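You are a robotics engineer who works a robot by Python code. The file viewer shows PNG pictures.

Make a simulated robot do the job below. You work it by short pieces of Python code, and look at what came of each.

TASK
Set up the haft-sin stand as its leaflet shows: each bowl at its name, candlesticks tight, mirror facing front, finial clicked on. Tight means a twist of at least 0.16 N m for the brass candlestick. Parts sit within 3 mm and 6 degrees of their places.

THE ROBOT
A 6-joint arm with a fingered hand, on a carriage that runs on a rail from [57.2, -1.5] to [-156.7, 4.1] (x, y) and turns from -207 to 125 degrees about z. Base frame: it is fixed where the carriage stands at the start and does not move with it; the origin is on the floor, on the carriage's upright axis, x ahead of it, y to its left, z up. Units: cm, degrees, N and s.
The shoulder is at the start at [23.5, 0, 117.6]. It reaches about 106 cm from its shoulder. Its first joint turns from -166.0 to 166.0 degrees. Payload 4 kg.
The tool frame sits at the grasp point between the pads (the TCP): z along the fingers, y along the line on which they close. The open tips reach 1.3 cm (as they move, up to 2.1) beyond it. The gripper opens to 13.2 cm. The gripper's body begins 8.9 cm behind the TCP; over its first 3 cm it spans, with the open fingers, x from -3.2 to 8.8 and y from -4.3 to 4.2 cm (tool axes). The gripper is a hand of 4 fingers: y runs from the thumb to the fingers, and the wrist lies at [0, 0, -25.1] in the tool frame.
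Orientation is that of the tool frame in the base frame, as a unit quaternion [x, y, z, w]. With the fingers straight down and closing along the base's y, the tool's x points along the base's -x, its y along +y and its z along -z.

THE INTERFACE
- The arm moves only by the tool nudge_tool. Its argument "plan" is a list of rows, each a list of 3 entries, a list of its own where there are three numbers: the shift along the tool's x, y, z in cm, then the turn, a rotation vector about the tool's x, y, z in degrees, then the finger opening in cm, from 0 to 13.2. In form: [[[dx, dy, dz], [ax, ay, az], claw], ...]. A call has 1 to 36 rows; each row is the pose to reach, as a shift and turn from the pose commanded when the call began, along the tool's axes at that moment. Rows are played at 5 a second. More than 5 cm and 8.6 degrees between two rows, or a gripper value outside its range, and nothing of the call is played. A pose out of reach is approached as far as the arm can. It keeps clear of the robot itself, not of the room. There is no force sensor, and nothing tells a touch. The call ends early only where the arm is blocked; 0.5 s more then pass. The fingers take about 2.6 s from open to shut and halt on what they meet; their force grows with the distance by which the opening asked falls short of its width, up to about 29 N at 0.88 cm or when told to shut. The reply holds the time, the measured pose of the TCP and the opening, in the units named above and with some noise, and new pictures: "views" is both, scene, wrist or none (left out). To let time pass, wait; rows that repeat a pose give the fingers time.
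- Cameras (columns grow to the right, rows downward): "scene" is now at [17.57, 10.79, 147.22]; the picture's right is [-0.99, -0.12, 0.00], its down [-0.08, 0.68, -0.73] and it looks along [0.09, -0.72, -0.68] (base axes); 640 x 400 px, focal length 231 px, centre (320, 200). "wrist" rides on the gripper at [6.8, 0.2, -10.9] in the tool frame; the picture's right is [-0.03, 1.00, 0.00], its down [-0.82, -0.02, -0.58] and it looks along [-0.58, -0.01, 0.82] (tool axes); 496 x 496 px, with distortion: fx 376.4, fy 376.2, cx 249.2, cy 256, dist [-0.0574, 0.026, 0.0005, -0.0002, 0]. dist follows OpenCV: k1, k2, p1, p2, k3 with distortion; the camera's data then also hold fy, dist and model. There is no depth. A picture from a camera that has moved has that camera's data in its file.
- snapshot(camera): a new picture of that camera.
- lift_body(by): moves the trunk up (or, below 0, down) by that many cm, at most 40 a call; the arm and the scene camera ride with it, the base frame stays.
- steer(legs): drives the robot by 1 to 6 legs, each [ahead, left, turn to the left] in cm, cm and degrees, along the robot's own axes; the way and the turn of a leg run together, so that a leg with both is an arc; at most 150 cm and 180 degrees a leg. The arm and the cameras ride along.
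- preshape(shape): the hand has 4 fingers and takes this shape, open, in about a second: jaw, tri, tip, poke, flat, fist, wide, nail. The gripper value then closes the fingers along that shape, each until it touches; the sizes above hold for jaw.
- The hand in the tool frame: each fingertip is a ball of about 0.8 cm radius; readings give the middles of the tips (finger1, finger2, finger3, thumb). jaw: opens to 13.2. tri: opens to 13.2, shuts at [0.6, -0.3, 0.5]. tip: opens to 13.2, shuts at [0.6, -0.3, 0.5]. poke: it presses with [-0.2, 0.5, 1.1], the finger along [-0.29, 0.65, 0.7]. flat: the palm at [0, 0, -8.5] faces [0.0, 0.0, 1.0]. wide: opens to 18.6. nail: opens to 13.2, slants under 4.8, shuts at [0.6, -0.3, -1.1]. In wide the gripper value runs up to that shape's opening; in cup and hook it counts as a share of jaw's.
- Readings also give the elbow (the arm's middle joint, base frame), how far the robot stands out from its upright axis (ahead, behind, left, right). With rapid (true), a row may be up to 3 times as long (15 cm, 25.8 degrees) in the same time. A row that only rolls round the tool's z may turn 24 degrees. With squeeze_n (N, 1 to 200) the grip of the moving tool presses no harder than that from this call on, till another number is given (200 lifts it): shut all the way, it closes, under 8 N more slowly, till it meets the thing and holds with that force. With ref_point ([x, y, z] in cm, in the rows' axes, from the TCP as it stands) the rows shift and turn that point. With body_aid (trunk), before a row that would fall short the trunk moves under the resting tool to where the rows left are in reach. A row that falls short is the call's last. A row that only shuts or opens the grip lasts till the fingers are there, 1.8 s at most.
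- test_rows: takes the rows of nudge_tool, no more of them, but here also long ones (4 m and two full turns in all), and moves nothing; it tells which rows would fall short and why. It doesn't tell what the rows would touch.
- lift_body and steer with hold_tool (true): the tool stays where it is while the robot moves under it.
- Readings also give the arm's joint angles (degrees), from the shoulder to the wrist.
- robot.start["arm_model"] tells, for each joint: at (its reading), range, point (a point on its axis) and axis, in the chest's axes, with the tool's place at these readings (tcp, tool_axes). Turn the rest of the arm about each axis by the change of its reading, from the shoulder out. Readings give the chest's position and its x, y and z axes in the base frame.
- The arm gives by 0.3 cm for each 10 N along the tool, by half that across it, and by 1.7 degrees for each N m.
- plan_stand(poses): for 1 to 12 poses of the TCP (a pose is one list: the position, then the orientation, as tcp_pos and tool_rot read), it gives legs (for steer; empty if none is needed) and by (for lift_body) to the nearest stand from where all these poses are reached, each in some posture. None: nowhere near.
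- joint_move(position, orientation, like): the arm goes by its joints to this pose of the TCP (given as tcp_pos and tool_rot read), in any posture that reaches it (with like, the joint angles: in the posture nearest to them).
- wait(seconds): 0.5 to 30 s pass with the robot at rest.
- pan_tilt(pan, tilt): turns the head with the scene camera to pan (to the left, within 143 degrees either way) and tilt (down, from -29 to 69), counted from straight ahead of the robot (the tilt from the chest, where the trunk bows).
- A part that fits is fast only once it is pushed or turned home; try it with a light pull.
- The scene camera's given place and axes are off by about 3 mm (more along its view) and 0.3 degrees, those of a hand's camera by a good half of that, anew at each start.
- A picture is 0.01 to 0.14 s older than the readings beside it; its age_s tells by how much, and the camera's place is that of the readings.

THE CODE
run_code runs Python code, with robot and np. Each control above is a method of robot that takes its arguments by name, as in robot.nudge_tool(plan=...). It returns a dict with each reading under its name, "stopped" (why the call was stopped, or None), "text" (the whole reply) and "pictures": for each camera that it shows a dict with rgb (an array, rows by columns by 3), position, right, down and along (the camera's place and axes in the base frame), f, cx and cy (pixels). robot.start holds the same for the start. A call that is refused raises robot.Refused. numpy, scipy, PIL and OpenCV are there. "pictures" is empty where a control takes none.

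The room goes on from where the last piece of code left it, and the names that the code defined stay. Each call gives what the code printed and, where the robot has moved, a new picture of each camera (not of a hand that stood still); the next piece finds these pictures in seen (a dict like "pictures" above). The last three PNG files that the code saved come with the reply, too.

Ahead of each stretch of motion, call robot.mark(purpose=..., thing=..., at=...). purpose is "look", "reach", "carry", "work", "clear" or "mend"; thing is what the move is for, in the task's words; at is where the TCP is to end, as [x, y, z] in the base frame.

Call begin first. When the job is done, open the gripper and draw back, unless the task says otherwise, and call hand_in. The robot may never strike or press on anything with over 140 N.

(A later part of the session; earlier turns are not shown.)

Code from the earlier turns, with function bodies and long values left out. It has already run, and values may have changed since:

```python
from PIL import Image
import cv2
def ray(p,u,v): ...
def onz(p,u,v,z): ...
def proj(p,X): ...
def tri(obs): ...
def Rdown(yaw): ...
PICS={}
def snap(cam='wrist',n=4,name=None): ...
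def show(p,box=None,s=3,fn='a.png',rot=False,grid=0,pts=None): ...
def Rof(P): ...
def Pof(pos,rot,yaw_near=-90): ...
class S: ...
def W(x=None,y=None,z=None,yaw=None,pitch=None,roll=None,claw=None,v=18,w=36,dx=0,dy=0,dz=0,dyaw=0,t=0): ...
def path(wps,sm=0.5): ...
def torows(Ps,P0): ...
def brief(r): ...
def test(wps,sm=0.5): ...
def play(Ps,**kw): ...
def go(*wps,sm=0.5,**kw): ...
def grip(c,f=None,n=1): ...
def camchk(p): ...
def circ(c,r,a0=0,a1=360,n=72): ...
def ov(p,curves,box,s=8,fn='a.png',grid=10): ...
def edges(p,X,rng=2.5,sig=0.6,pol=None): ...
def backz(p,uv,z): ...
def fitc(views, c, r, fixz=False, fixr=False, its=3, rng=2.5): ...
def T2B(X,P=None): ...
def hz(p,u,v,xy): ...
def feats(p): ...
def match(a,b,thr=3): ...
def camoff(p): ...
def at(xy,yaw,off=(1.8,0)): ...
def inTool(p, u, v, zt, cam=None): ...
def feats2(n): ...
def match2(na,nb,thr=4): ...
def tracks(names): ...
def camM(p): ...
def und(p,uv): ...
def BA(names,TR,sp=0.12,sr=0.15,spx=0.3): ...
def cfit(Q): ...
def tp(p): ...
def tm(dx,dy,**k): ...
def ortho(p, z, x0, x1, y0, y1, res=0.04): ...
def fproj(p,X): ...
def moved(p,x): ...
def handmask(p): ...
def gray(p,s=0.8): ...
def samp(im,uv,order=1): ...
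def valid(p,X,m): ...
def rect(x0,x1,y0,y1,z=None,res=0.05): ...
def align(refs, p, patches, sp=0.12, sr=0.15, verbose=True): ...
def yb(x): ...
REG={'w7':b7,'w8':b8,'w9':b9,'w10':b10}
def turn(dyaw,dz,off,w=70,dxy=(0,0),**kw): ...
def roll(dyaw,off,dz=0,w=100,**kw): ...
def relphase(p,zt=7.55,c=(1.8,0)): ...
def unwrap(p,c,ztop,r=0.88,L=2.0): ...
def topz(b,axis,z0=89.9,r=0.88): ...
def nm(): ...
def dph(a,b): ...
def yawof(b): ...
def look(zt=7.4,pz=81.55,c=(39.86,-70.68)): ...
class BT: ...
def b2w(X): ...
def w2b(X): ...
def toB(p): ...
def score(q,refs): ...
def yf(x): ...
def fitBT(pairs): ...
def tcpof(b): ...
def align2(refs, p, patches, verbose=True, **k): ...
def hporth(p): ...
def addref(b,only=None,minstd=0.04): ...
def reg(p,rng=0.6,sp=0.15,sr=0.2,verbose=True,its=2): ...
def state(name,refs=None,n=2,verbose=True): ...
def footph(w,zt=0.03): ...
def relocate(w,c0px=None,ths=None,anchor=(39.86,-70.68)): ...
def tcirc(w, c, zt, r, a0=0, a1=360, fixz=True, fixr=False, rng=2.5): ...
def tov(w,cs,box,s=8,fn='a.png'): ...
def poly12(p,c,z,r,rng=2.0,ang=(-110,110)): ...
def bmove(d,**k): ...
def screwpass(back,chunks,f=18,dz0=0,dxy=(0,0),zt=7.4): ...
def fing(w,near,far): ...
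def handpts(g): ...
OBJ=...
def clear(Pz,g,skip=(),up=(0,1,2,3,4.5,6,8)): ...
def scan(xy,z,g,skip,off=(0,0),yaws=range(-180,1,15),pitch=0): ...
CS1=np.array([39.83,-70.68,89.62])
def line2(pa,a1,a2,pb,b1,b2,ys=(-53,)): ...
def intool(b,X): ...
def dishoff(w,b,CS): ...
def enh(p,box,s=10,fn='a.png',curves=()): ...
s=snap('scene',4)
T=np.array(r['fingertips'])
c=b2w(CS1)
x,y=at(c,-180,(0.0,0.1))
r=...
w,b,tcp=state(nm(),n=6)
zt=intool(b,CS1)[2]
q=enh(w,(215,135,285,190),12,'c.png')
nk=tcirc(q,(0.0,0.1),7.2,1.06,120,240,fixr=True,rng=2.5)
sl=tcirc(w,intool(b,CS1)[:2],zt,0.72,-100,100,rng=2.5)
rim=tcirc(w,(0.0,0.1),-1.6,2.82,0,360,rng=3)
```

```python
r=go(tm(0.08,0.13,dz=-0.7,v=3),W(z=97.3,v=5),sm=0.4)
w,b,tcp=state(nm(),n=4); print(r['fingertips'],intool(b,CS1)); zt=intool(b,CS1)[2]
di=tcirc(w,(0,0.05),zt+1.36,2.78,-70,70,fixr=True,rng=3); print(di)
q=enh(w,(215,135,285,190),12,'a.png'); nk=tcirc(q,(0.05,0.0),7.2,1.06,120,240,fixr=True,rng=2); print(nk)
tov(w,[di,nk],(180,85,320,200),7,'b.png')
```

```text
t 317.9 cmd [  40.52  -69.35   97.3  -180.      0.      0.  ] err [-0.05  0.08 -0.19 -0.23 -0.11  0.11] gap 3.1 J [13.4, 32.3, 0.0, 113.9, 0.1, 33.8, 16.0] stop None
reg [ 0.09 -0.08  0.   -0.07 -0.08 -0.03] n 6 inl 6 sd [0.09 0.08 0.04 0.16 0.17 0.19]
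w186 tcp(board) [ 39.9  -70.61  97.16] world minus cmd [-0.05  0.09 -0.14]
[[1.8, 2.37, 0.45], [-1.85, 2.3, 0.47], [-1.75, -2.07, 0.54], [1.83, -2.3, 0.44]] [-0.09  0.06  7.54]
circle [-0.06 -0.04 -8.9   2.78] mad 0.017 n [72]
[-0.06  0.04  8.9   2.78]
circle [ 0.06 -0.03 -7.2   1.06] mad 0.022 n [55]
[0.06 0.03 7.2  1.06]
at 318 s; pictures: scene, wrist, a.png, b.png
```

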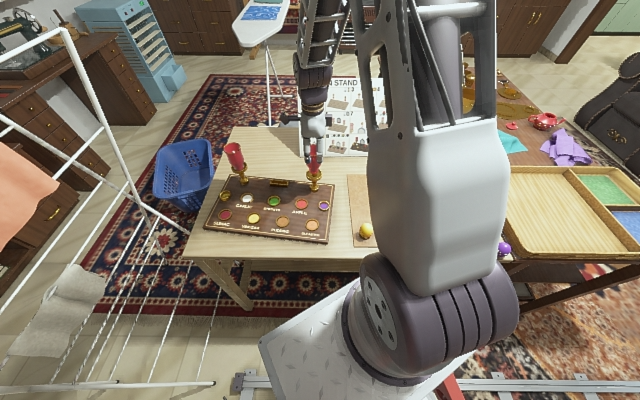

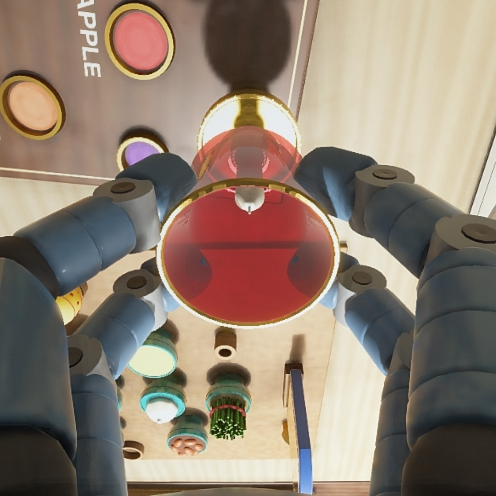

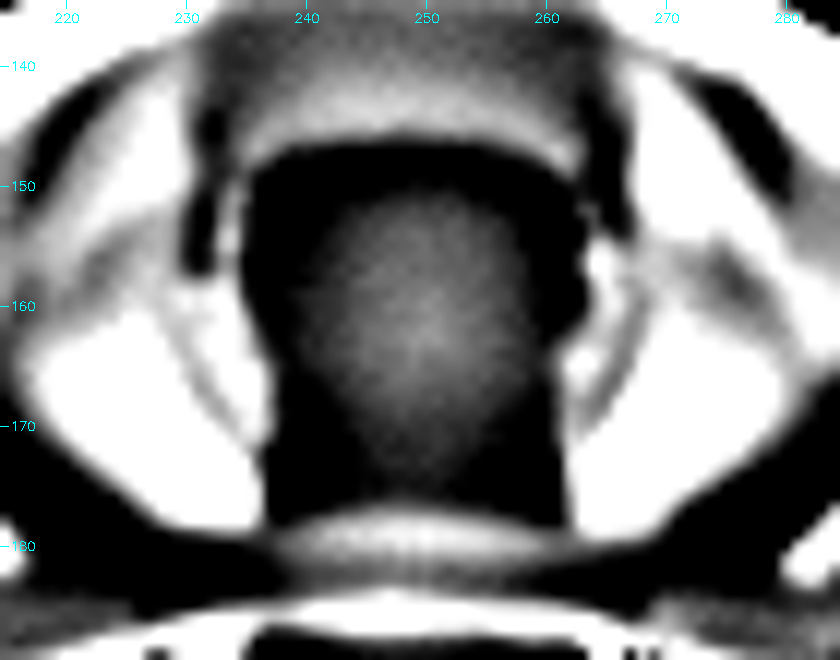

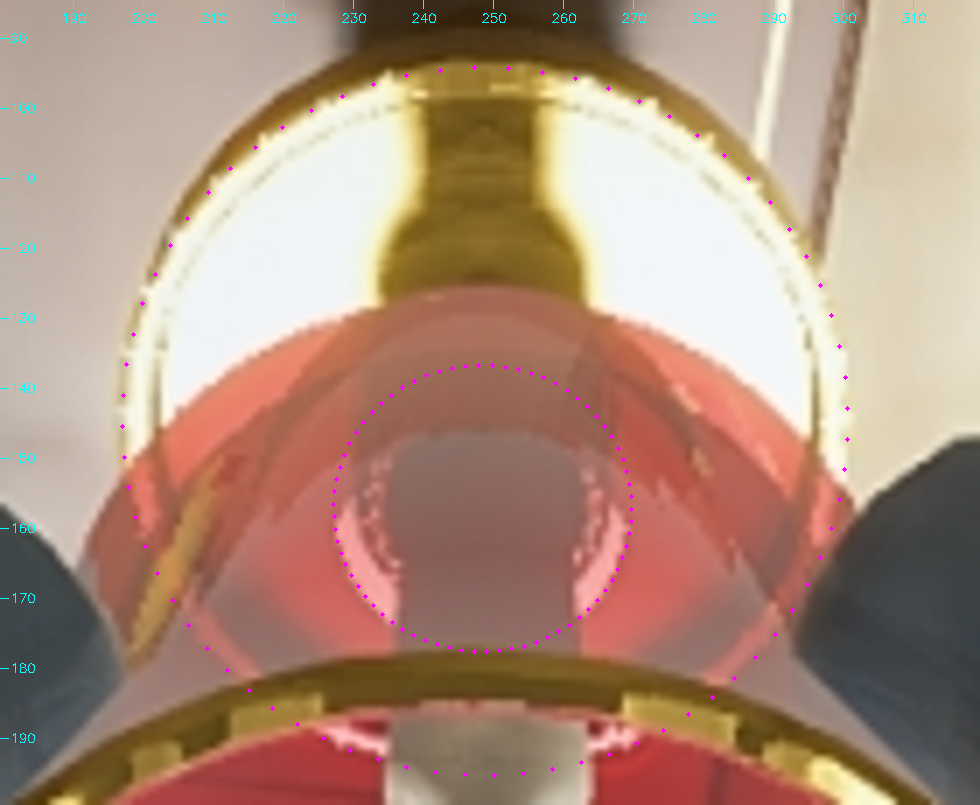

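```python
r=go(W(z=94.8,v=2),sm=0.4)
w,b,tcp=state(nm(),n=3); print(r['fingertips'],intool(b,CS1))
rim=tcirc(w,(0.0,0.1),-1.6,2.82,0,360,rng=3); print(rim)
show(w,(150,95,350,340),4,'b.png',grid=10)
```

```text
t 320.1 cmd [  40.52  -69.35   94.8  -180.      0.      0.  ] err [-0.05 -0.06  0.03 -0.23  0.    0.  ] gap 3.15 J [13.4, 34.8, 0.0, 114.1, 0.1, 31.0, 15.9] stop None
reg [ 0.09 -0.04 -0.12 -0.06 -0.09 -0.02] n 6 inl 6 sd [0.08 0.08 0.03 0.17 0.17 0.19]
w187 tcp(board) [ 39.89 -70.63  94.86] world minus cmd [-0.06  0.07  0.06]
[[1.8, 2.37, 0.45], [-1.87, 2.19, 0.5], [-1.75, -2.07, 0.54], [1.83, -2.3, 0.44]] [-0.07  0.03  5.24]
circle [ 0.04 -0.06  1.6   2.77] mad 0.013 n [62]
[ 0.04  0.06 -1.6   2.77]
at 320 s; pictures: scene, wrist, b.png
```

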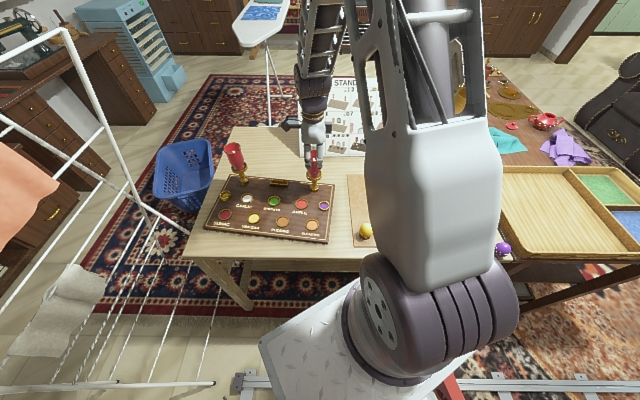

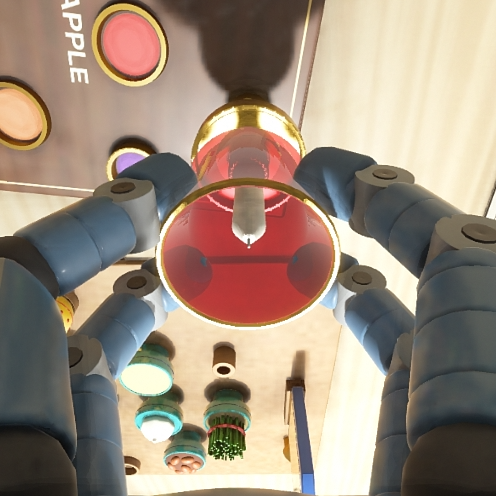

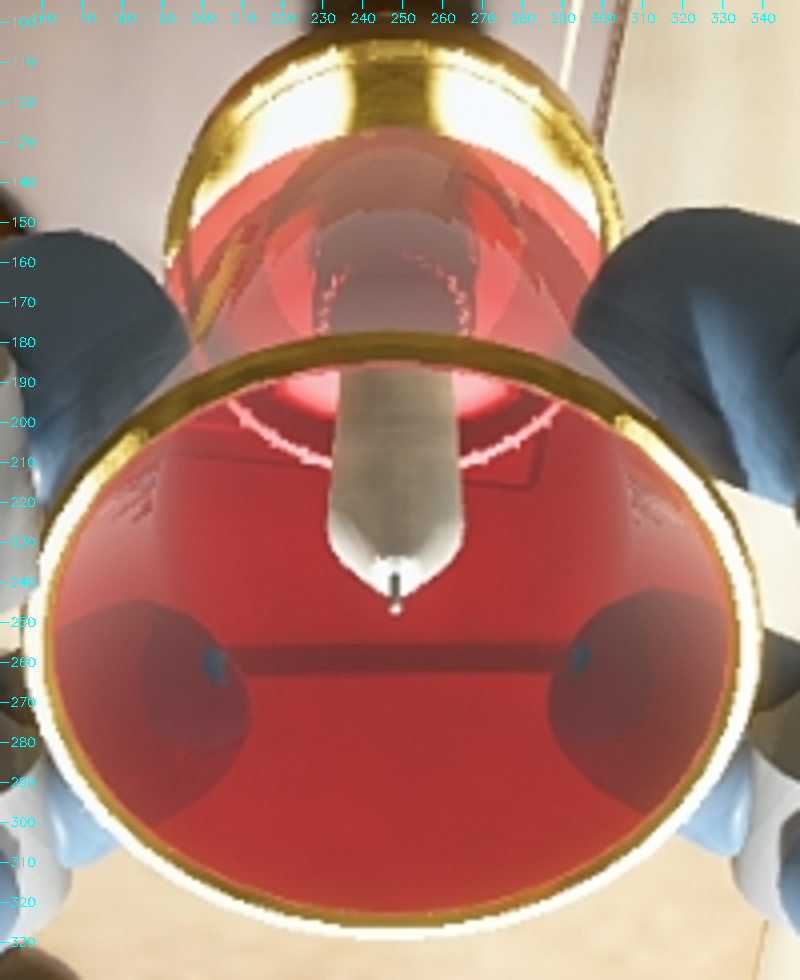

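```python
def best(X,src,maxn=20,marg=30,wristonly=True):
    c=[]
    for k,p in src.items():
        try:
            d=np.array(X)-np.array(p['position'])
            if d@np.array(p['along'])<=0 or p['rgb'].shape[0]!=496: continue
            uv=proj(p,np.array(X)[None])[0]
            if marg<uv[0]<496-marg and marg<uv[1]<496-marg: c.append((round(float(np.linalg.norm(d)),1),k,uv.round().astype(int).tolist(),np.round(-d,0).astype(int).tolist()))
        except Exception as e: pass
    return sorted(c,key=lambda t:t[0])[:maxn]
def sheet(items,src,half=60,s=3,fn='a.png',cols=3):
    tiles=[]
    for d,k,uv,_ in items:
        im=Image.fromarray(src[k]['rgb']).crop((uv[0]-half,uv[1]-half,uv[0]+half,uv[1]+half)).resize((2*half*s,2*half*s),Image.BICUBIC); a=np.array(im); cv2.putText(a,k,(5,20),0,0.7,(0,255,255),2); tiles.append(a)
    while len(tiles)%cols: tiles.append(np.zeros_like(tiles[0]))
    Image.fromarray(np.vstack([np.hstack(tiles[i:i+cols]) for i in range(0,len(tiles),cols)])).save(fn)
bm=best([7.85,-73.3,82],PICS,40); print(bm)
print(list(REG.keys()))
bs=best([53.5,-71.3,81],REG,40); print(bs)
```

```text
[(20.5, 'w163', [404, 300], [13, 7, 14]), (20.5, 'w164', [404, 300], [13, 7, 14]), (20.5, 'w165', [404, 300], [13, 7, 14]), (24.7, 'w162', [369, 235], [13, 7, 20]), (27.8, 'w179', [364, 399], [22, 7, 15]), (27.9, 'w178', [364, 398], [22, 7, 15]), (31.0, 'w177', [353, 347], [23, 7, 20]), (35.7, 'w2', [110, 55], [11, 12, 32]), (40.7, 'w20', [402, 441], [36, 1, 18]), (43.9, 'w170', [296, 427], [38, 4, 22]), (44.0, 'w169', [296, 424], [38, 4, 22]), (44.6, 'w168', [296, 412], [38, 4, 23]), (45.5, 'w167', [296, 398], [38, 4, 25]), (46.0, 'w166', [291, 389], [38, 4, 26]), (46.2, 'w187', [293, 417], [39, 4, 24]), (47.4, 'w186', [292, 400], [39, 4, 26]), (51.2, 'w185',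 [289, 357], [39, 4, 32]), (73.9, 'w180', [261, 458], [66, 0, 32])]
['w7', 'w8', 'w9', 'w10', 'w11', 'w12', 'w13', 'w14', 'w15', 'w16', 'w17', 'w18', 'w19', 'w20', 'w21', 'w22', 'w23', 'w27', 'w28', 'w24', 'w105', 'w106', 'w107', 'w108', 'w109', 'w110', 'w111', 'w112', 'w113', 'w114', 'w116', 'w120', 'w121', 'w122', 'w123', 'w124', 'w125', 'w126', 'w129', 'w132', 'w135', 'w142', 'w144', 'w145', 'w146', 'w151', 'w152', 'w153', 'w154', 'w158', 'w159', 'w160', 'w161', 'w166', 'w174', 'w180', 'w181', 'w182', 'w185', 'w186', 'w187']
[(25.8, 'w132', [109, 276], [17, 3, 19]), (26.0, 'w105', [124, 291], [-18, -2, 19]), (26.0, 'w108', [94, 287], [-18, -3, 19]), (26.1, 'w106', [125, 291], [-18, -2, 19]), (26.2, 'w21', [127, 288], [-18, -2, 19]), (26.2, 'w28', [126, 290], [-18, -2, 19]), (26.4, 'w22', [125, 290], [-18, -2, 19]), (26.4, 'w109', [94, 285], [-18, -4, 19]), (26.5, 'w16', [136, 289], [-18, -2, 19]), (26.5, 'w23', [242, 317], [-19, 1, 19]), (26.6, 'w24', [242, 318], [-19, 1, 19]), (26.8, 'w17', [243, 314], [-19, 1, 19]), (26.8, 'w18', [243, 314], [-19, 1, 19]), (26.9, 'w15', [139, 287], [-18, -2, 20]), (27.1, 'w14', [140, 290], [-18, -2, 20]), (27.3, 'w160', [275, 336], [20, -2, 19]), (27.4, 'w153', [309, 336], [-20, 3, 18]), (27.5, 'w8', [231, 269], [-17, 1, 22]), (27.9, 'w9', [236, 299], [-19, 1, 21]), (28.0, 'w11', [237, 302], [-19, 1, 21]), (28.1, 'w7', [232, 260], [-17, 1, 23]), (28.3, 'w10', [235, 297], [-19, 1, 21]), (28.4, 'w159', [274, 319], [20, -2, 20]), (28.6, 'w152', [304, 317], [-20, 3, 20]), (29.5, 'w158', [273, 305], [20, -2, 22]), (29.7, 'w151', [303, 308], [-20, 3, 21]), (29.9, 'w146', [405, 222], [17, -7, 24]), (30.1, 'w116', [87, 221], [-17, -5, 24]), (30.4, 'w161', [272, 296], [20, -2, 23]), (30.5, 'w154', [301, 294], [-20, 3, 23]), (31.8, 'w182', [231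, 282], [20, 0, 25]), (32.2, 'w174', [235, 250], [18, 0, 27]), (33.6, 'w181', [233, 263], [20, 0, 27]), (39.2, 'w180', [236, 229], [20, 0, 33])]
at 320 s; pictures: none, as the robot has not moved
```

```python
show(PICS['w2'],(0,20,180,160),6,'a.png',grid=10)
show(PICS['w177'],(310,270,440,496),5,'b.png',grid=10)
sheet([t for t in bs if t[1] in ('w8','w17','w146','w116','w161','w154')],REG,half=65,s=3,fn='c.png')
```

```text
at 320 s; pictures: a.png, b.png, c.png
```

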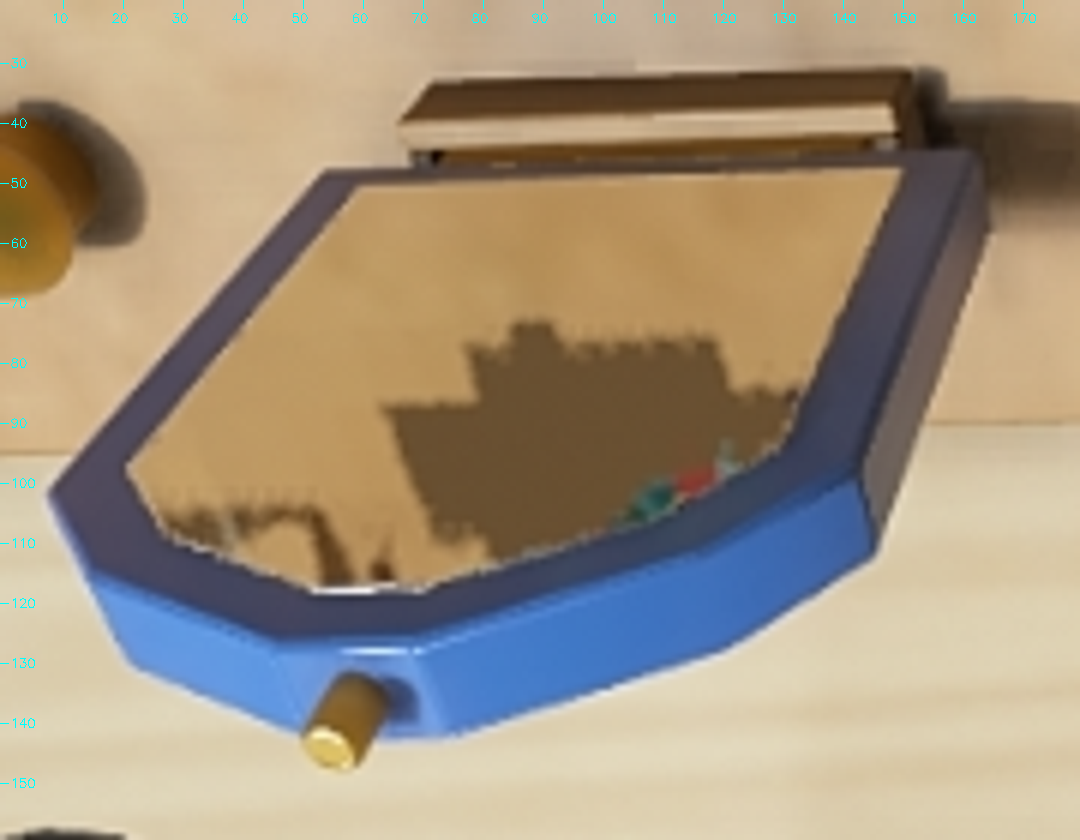

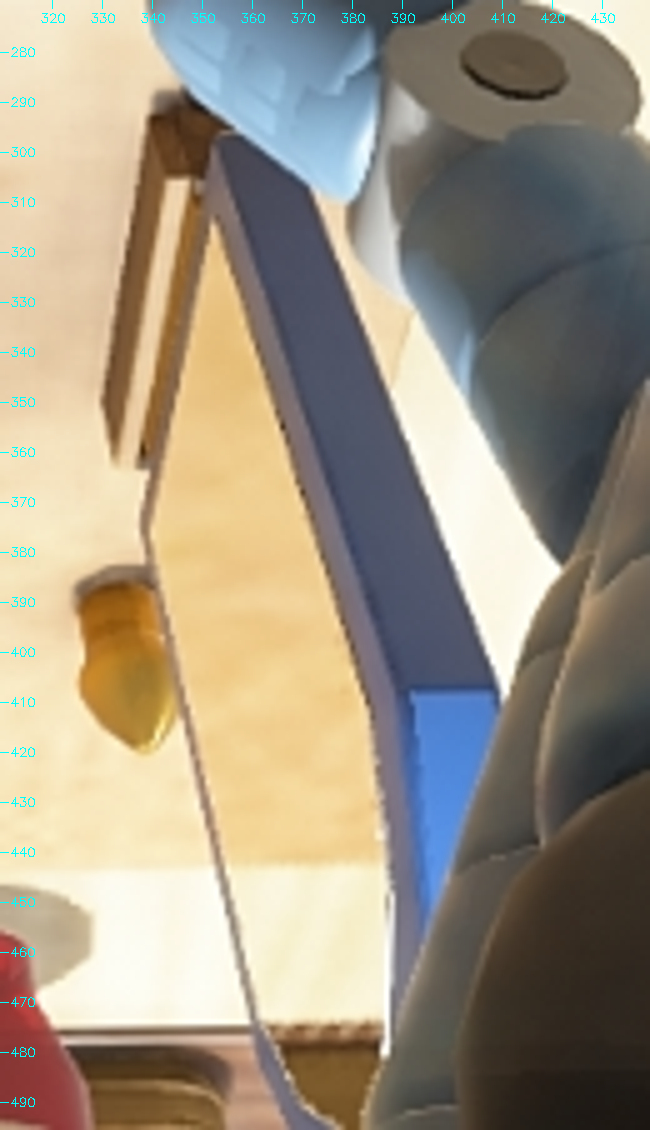

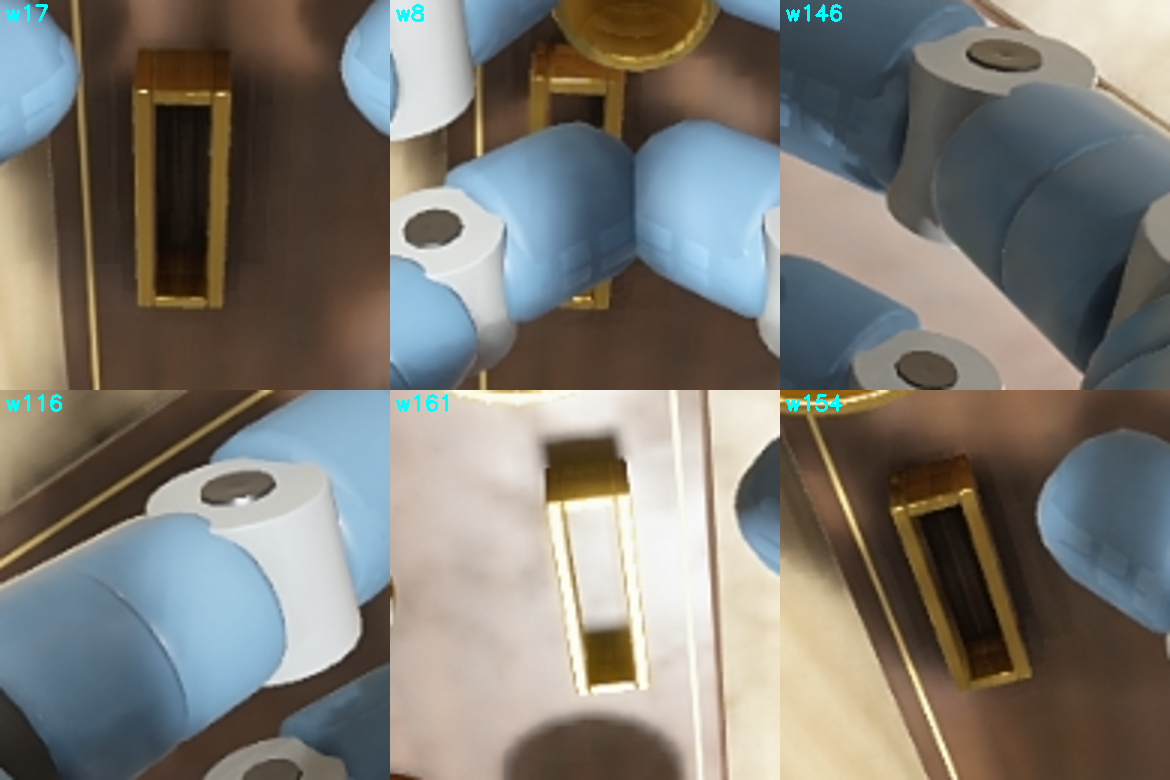

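```python
show(REG['w17'],(215,255,275,365),9,'a.png',grid=10); show(REG['w161'],(245,240,305,345),9,'b.png',grid=10)
def orth(p,z,x0,x1,y0,y1,res=0.01):
    o=ortho(p,z,x0,x1,y0,y1,res).copy()
    for x in np.arange(np.ceil(x0),x1): X=int((x1-x)/res); cv2.line(o,(X,0),(X,10),(0,255,255),1); cv2.putText(o,'%d'%x,(X-10,24),0,0.45,(0,255,255),1)
    for y in np.arange(np.ceil(y0),y1): Y=int((y-y0)/res); cv2.line(o,(0,Y),(10,Y),(0,255,255),1); cv2.putText(o,'%d'%y,(12,Y+4),0,0.45,(0,255,255),1)
    return o
Image.fromarray(np.vstack([orth(REG[k],81.35,49,58,-72.8,-69.8) for k in ('w17','w154','w161','w180')])).save('c.png')
```

```text
at 320 s; pictures: a.png, b.png, c.png
```

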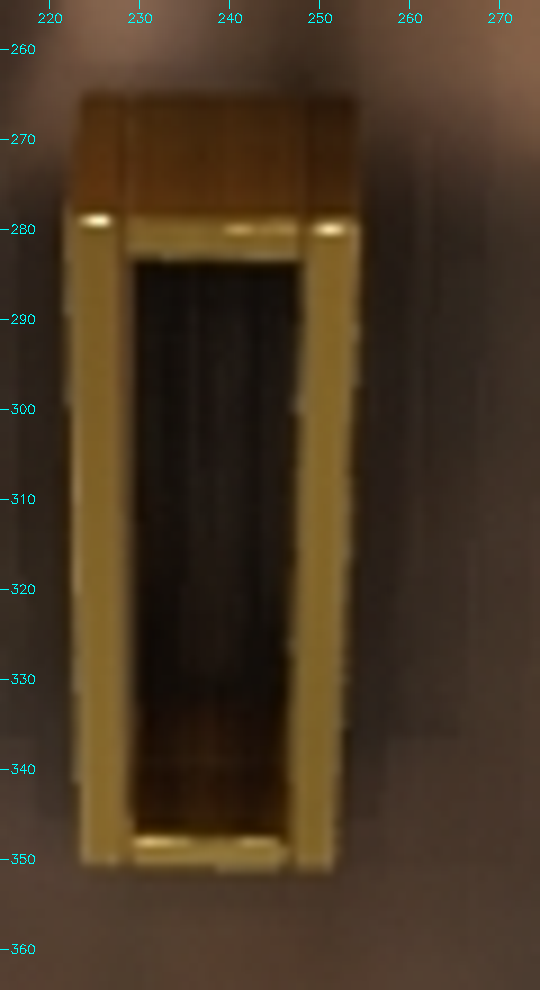

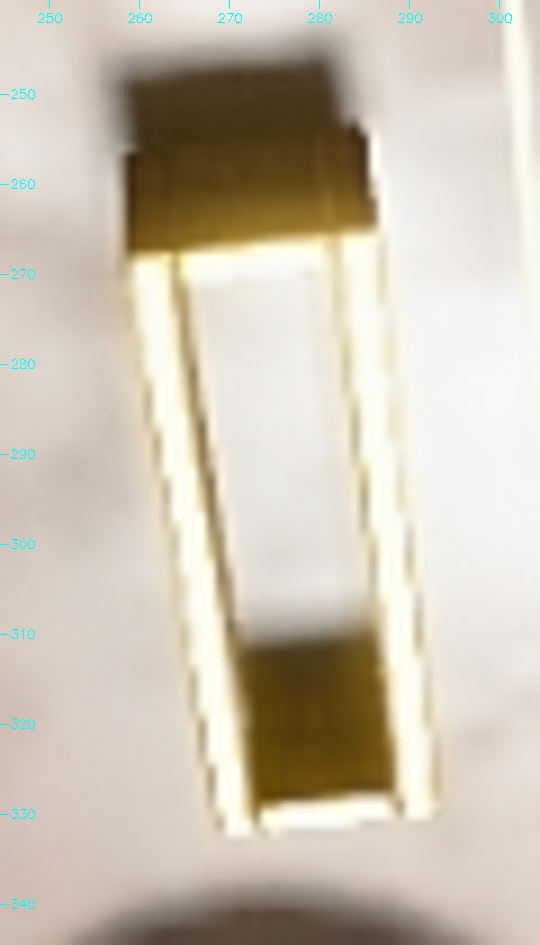

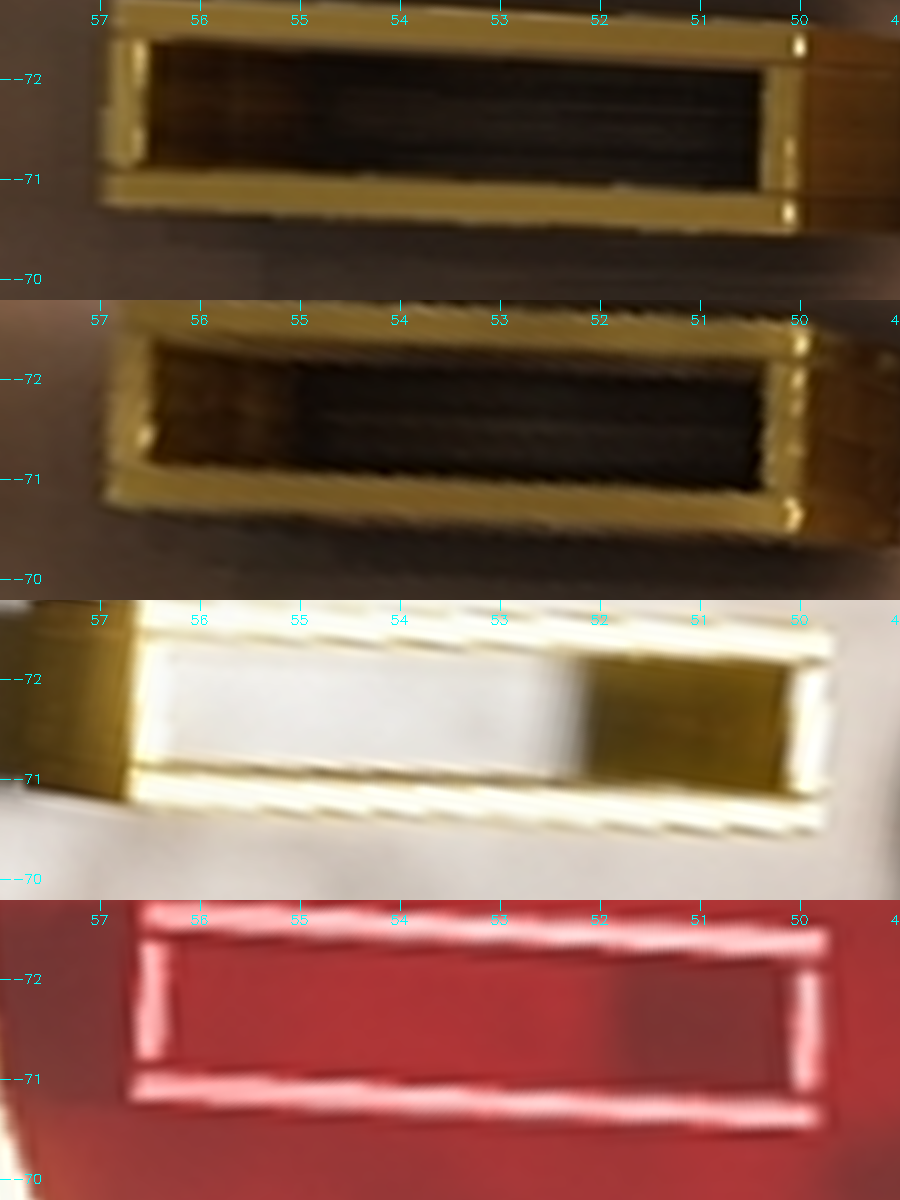

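```python
SLOT=np.array([53.33,-71.62,81.5])
w2=PICS['w2']; w177=PICS['w177']; w185=PICS['w185']
for n_,a,b_ in [('bot hi',(162,44.7),(352.5,296.5)),('sh hi front',(142.5,99),(391.5,407.5)),('sh hi back',(145,112),(409,407.5)),('bot lo',(54,47.5),(337.5,375)),('holder top hi',(148.5,36.3),(342.7,305)),('holder top lo',(66,39.5),(332,362.5)),('holder bot hi',(151.5,31),(339.5,293))]:
    print(n_,tri([(w2,*a),(w177,*b_)]))
def ony(p,u,v,y):
    o,d=ray(p,u,v); return o+d*(y-o[1])/d[1]
show(w185,(270,310,320,465),7,'a.png',grid=10)
show(PICS['w163'],(350,220,420,340),8,'b.png',grid=10)
```

```text
bot hi (array([ 11.87, -73.12,  80.63]), [array([-0.1, -0.9]), array([0.9, 0.2])])
sh hi front (array([ 11.95, -73.2 ,  89.88]), [array([-0.1, -0.7]), array([0.8, 0.3])])
sh hi back (array([ 11.9 , -74.16,  89.88]), [array([-0. , -0.3]), array([0.4, 0.1])])
bot lo (array([  2.99, -72.89,  80.94]), [array([-0.1, -0.4]), array([0.4, 0.1])])
holder top hi (array([ 10.85, -72.53,  80.42]), [array([-0. , -0.6]), array([0.6, 0.2])])
holder top lo (array([  3.96, -72.46,  80.36]), [array([-0.2, -1.2]), array([1. , 0.3])])
holder bot hi (array([ 10.85, -72.57,  79.03]), [array([-0. , -0.8]), array([0.8, 0.2])])
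at 320 s; pictures: a.png, b.png
```

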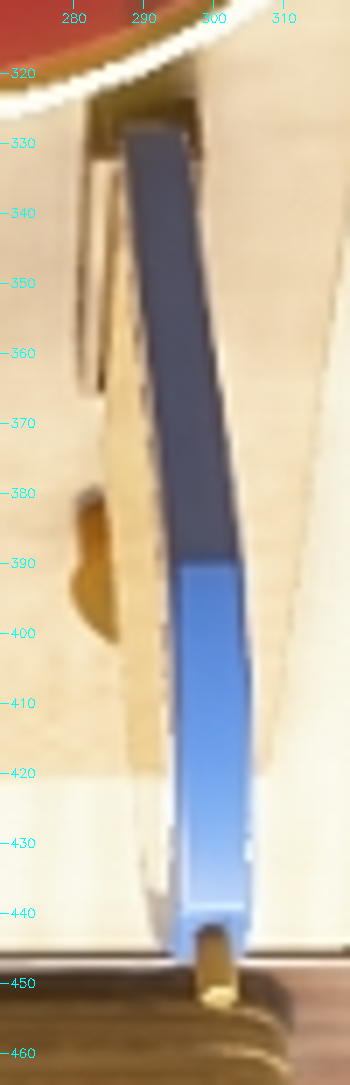

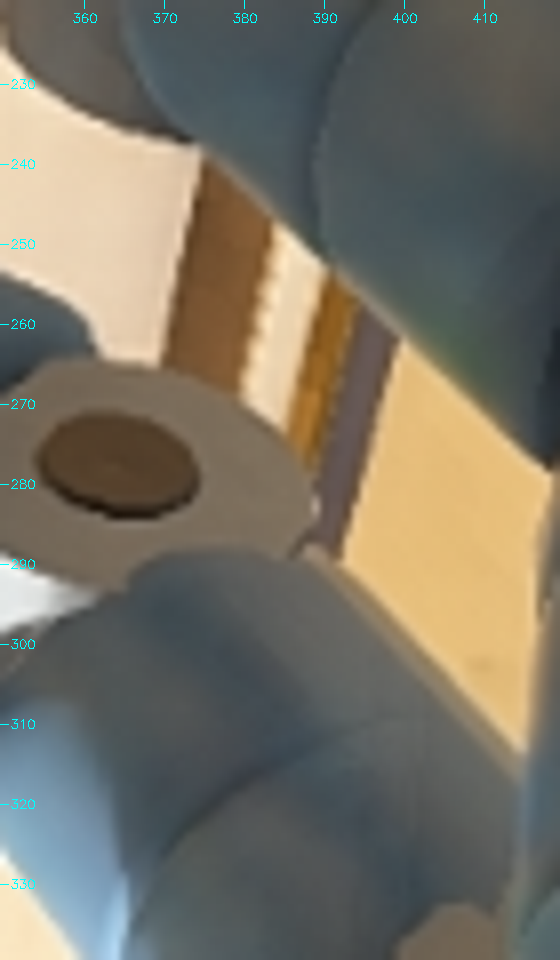

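```python
print('pin top',tri([(w2,54.8,144.2),(w185,300.6,451.8)]))
yf=-73.15
for n_,a in [('bot hi',(162,44.7)),('bot lo',(54,47.5)),('sh hi',(142.5,99)),('sh lo',(8,101.5)),('k hi',(116,112)),('k lo',(15,114.5)),('top hi',(69,126.5)),('top lo',(45.5,126)),('tab hi',(145,44)),('tab lo',(74,46))]:
    print(n_,ony(w2,*a,yf))
print('pin base',ony(w2,59.5,136,-73.65),'pin w',ony(w2,50.5,143,-73.65),ony(w2,59.5,145.5,-73.65))
print('w185', [hz(w185,u,v,(11.9,-73.6)) for u,v in [(287.5,327.5),(296,327.5),(294.5,390),(304,390)]])
print([onz(w185,u,v,92.3) for u,v in [(294.5,440),(305,440),(293.5,446.5),(305,446.5)]])
print('finial',tri([(w177,339,420),(PICS['w171'],402,153)]))
```

```text
pin top (array([  7.43, -73.58,  94.41]), [array([0. , 0.1]), array([-0. , -0.1])])
bot hi [ 11.89 -73.15  80.75]
bot lo [  2.66 -73.15  80.28]
sh hi [ 12.01 -73.15  90.09]
sh lo [  2.71 -73.15  89.62]
k hi [ 10.61 -73.15  91.68]
k lo [  3.96 -73.15  91.44]
top hi [  8.07 -73.15  93.2 ]
top lo [  6.55 -73.15  93.03]
tab hi [ 10.42 -73.15  80.44]
tab lo [  4.34 -73.15  80.16]
pin base [  7.34 -73.65  93.4 ] pin w [  7.04 -73.65  94.14] [  7.7  -73.65  94.45]
w185 [array([ 11.85, -73.15,  80.57]), array([ 11.98, -74.21,  80.73]), array([ 11.85, -73.17,  89.86]), array([ 11.98, -74.18,  89.97])]
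[array([  5.93, -73.19,  92.3 ]), array([  5.89, -74.38,  92.3 ]), array([  4.49, -73.14,  92.3 ]), array([  4.44, -74.47,  92.3 ])]
finial (array([ -2.08, -73.29,  82.17]), [array([-0.5, -0.1]), array([1. , 0.1])])
at 320 s; pictures: none, as the robot has not moved
```

```python
robot.mark(purpose='clear',thing='second red shade',at=[40.5,-69.35,99.5])
r=go(W(dz=0.1,claw=6.5,t=0.7),sm=0.1)
robot.mark(purpose='reach',thing='mirror',at=[7.4,-73.6,91.3])
r=go(W(z=99.3,claw=7,v=10),W(x=34,y=-70,z=100.3,v=16),W(x=11,y=-73.5,z=99,claw=3.6,v=20),W(x=7.5,y=-73.65,z=96.8,yaw=-180.3,v=9),sm=0.6)
w=snap('wrist',3,nm()); show(w,None,2,'a.png',grid=50); print(tcpof(w)); show(w,(200,0,300,260),4,'b.png',grid=10)
s=snap('scene',4); show(s,(215,135,345,200),8,'c.png',grid=10)
```

```text
t 322.6 cmd [  40.52  -69.35   94.9  -180.      0.      0.  ] err [-0.14 -0.   -0.08 -0.23  0.    0.  ] gap 6.39 J [13.4, 34.9, 0.0, 114.2, 0.1, 30.9, 15.9] stop None
t 326.1 cmd [   7.5   -73.65   96.8  -180.3     0.      0.  ] err [-0.28 -0.07  0.03  0.07 -0.11  0.  ] gap 3.56 J [49.4, 38.2, 0.0, 102.5, 0.1, 39.3, -20.2] stop None
[  7.42 -73.44  96.73]
at 326 s; pictures: scene, wrist, a.png, b.png, c.png
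```

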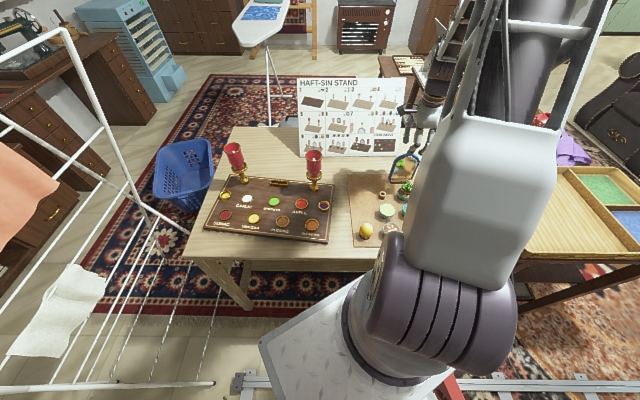

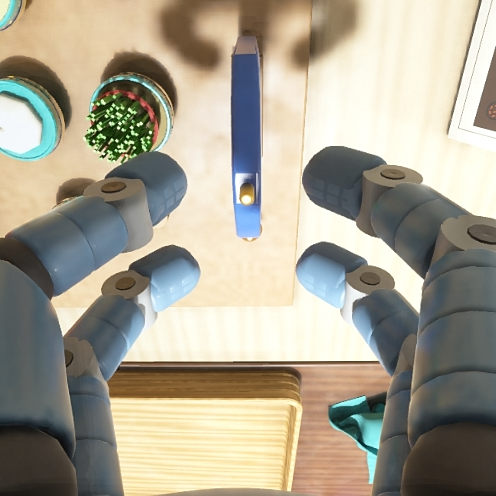

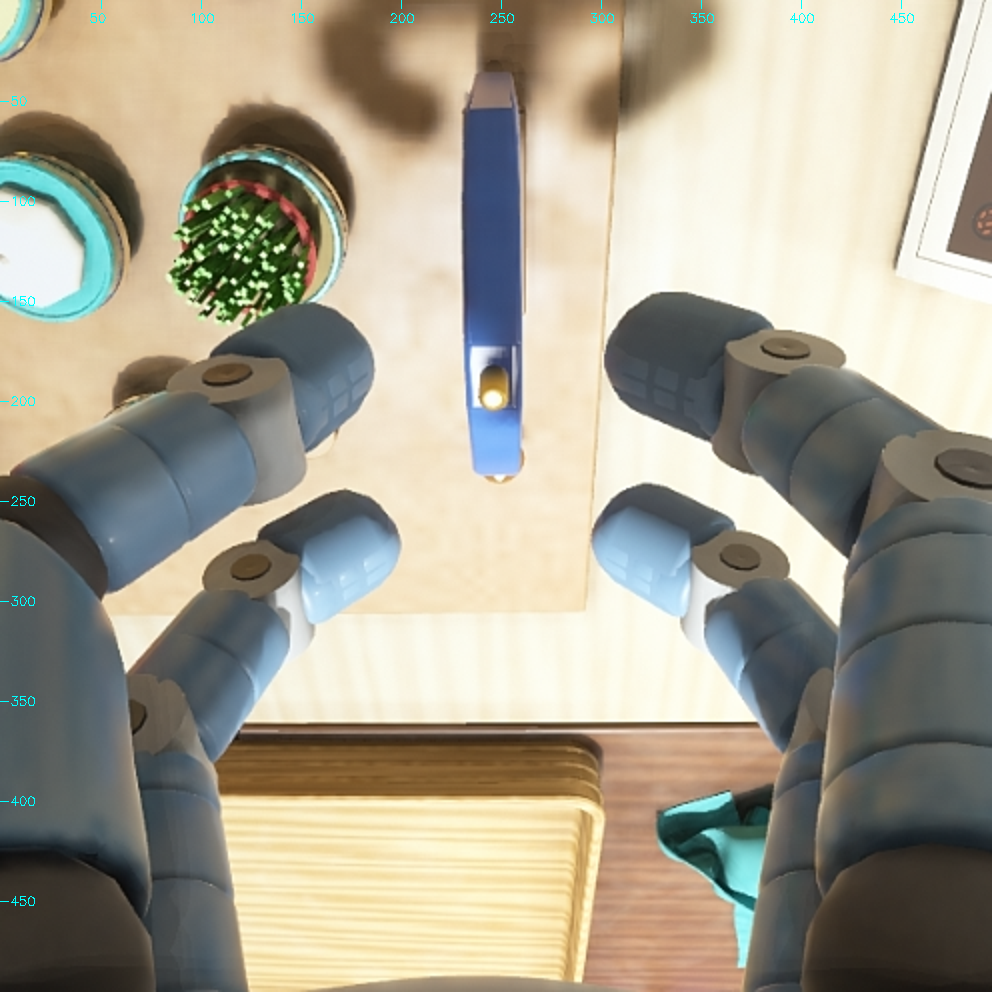

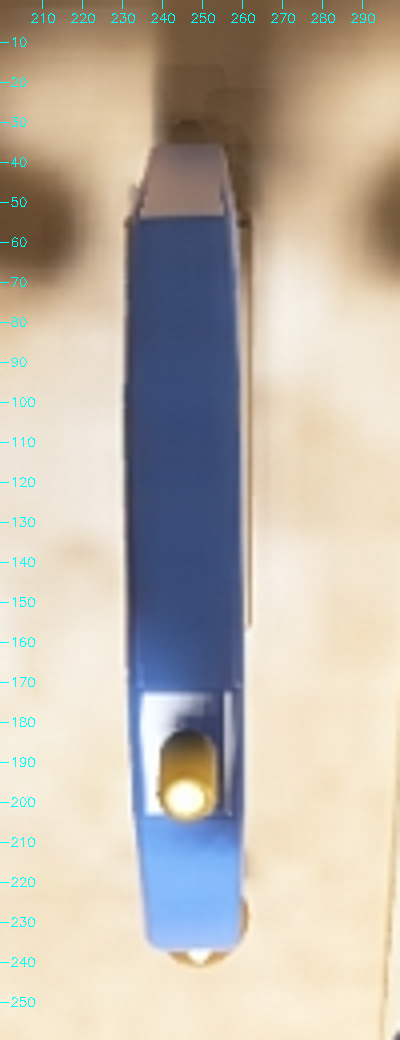

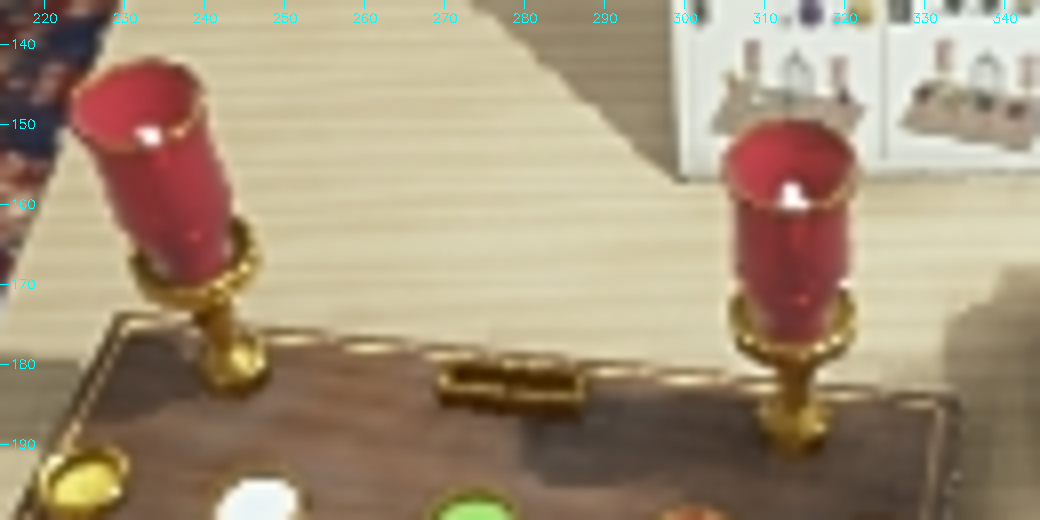

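```python
wM=w; z=96.8
print('pin',inTool(w,246,198.5,z-94.41),tri([(w2,54.8,144.2),(w185,300.6,451.8),(w,246,198.5)]))
for n_,pts,zz in [('bot',[(237,35.3),(255.5,35.3)],80.6),('sh',[(231.3,53.5),(258.7,53.5)],89.9),('top hi',[(231.8,172.5),(260,172.5)],93.3),('top lo',[(232.5,203.5),(260,203.5)],93.3),('knee lo',[(235.3,234),(259.3,234)],91.6)]:
    Q=np.array([inTool(w,u,v,z-zz) for u,v in pts]); print(n_,Q.round(2).tolist(),Q.mean(0))
print(tri([(w2,162,44.7),(w,237,35.3)]),tri([(w2,142.5,99),(w,231.3,53.5)]))
```

```text
pin [ 0.21 -0.05  2.39] (array([  7.64, -73.47,  94.54]), [array([ 2. , -0.4]), array([-0.8,  0.2]), array([2.1, 2.3])])
bot [[4.77, -0.57, 16.2], [4.73, 0.59, 16.2]] [ 4.75  0.01 16.2 ]
sh [[4.8, -0.56, 6.9], [4.77, 0.6, 6.9]] [4.78 0.02 6.9 ]
top hi [[0.84, -0.61, 3.5], [0.81, 0.53, 3.5]] [ 0.82 -0.04  3.5 ]
top lo [[-0.57, -0.66, 3.5], [-0.6, 0.51, 3.5]] [-0.58 -0.07  3.5 ]
knee lo [[-3.16, -0.71, 5.2], [-3.19, 0.49, 5.2]] [-3.17 -0.11  5.2 ]
(array([ 12.18, -72.87,  81.63]), [array([1.3, 0.4]), array([-0.5,  1.8])]) (array([ 12.25, -72.9 ,  90.64]), [array([1.2, 0.3]), array([-0.5,  2. ])])
at 326 s; pictures: none, as the robot has not moved
```

```python
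r=go(tm(0.12,-0.12,dz=-1.5,dyaw=-0.9,v=5),W(z=91.3,claw=2.8,v=6),sm=0.4)
w=snap('wrist',3,nm()); show(w,(170,10,330,310),3.5,'b.png',grid=10); print(tcpof(w))
```

```text
t 327.8 cmd [   7.62  -73.53   91.3  -181.2     0.      0.  ] err [ 0.03 -0.14 -0.09  0.17  0.    0.  ] gap 2.98 J [49.2, 43.5, 0.0, 103.3, 0.1, 33.2, -19.1] stop None
[  7.59 -73.4   91.11]
at 328 s; pictures: scene, wrist, b.png
```

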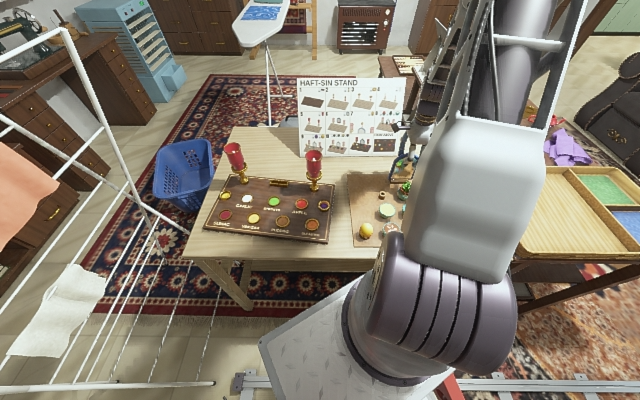

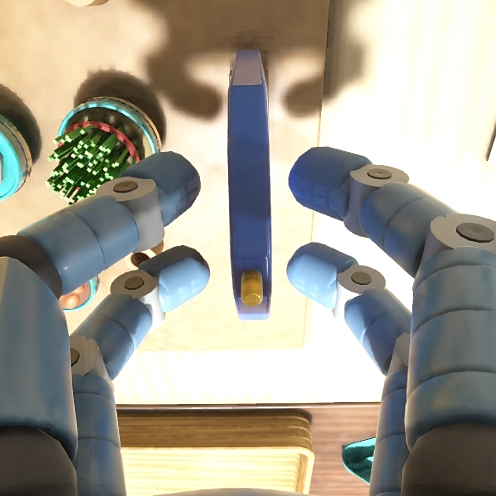

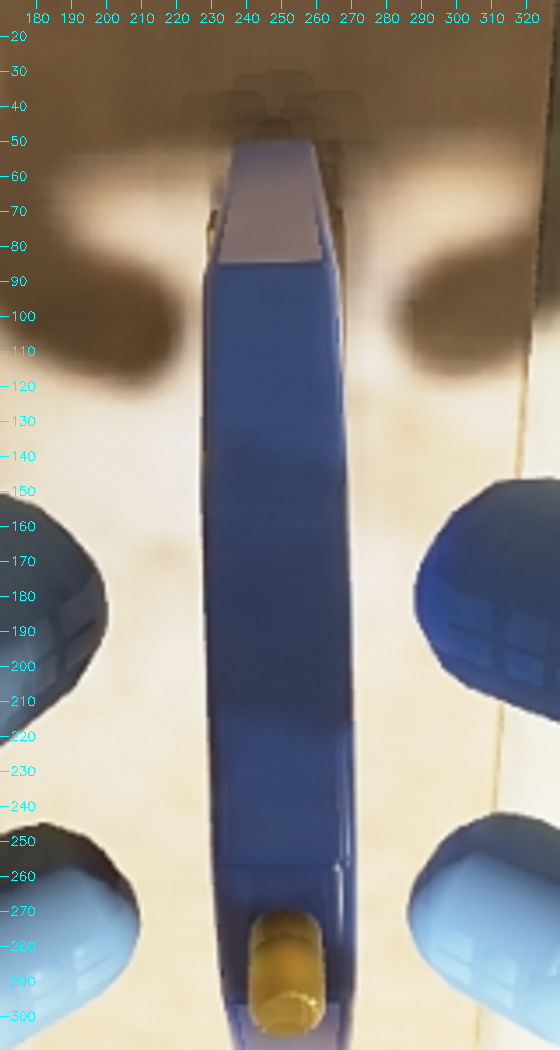

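```python
wM0=w
r=grip(0,12,n=4); w=snap('wrist',3,nm()); wM1=w; show(w,(170,10,330,310),3.5,'b.png',grid=10); show(w,(215,30,285,100),12,'a.png',grid=10); print(tcpof(w))
```

```text
t 330.0 cmd [   7.62  -73.53   91.3  -181.2     0.      0.  ] err [ 0.03 -0.11 -0.3   0.17 -0.11  0.  ] gap 0.96 J [49.2, 43.6, 0.0, 103.3, 0.1, 33.1, -19.2] stop None
tips [[1.84, 1.14, 0.37], [-1.77, 1.11, 0.48], [-1.91, -1.22, 0.43], [1.84, -1.05, 0.5]]
[  7.46 -73.39  91.11]
at 330 s; pictures: scene, wrist, b.png, a.png
```

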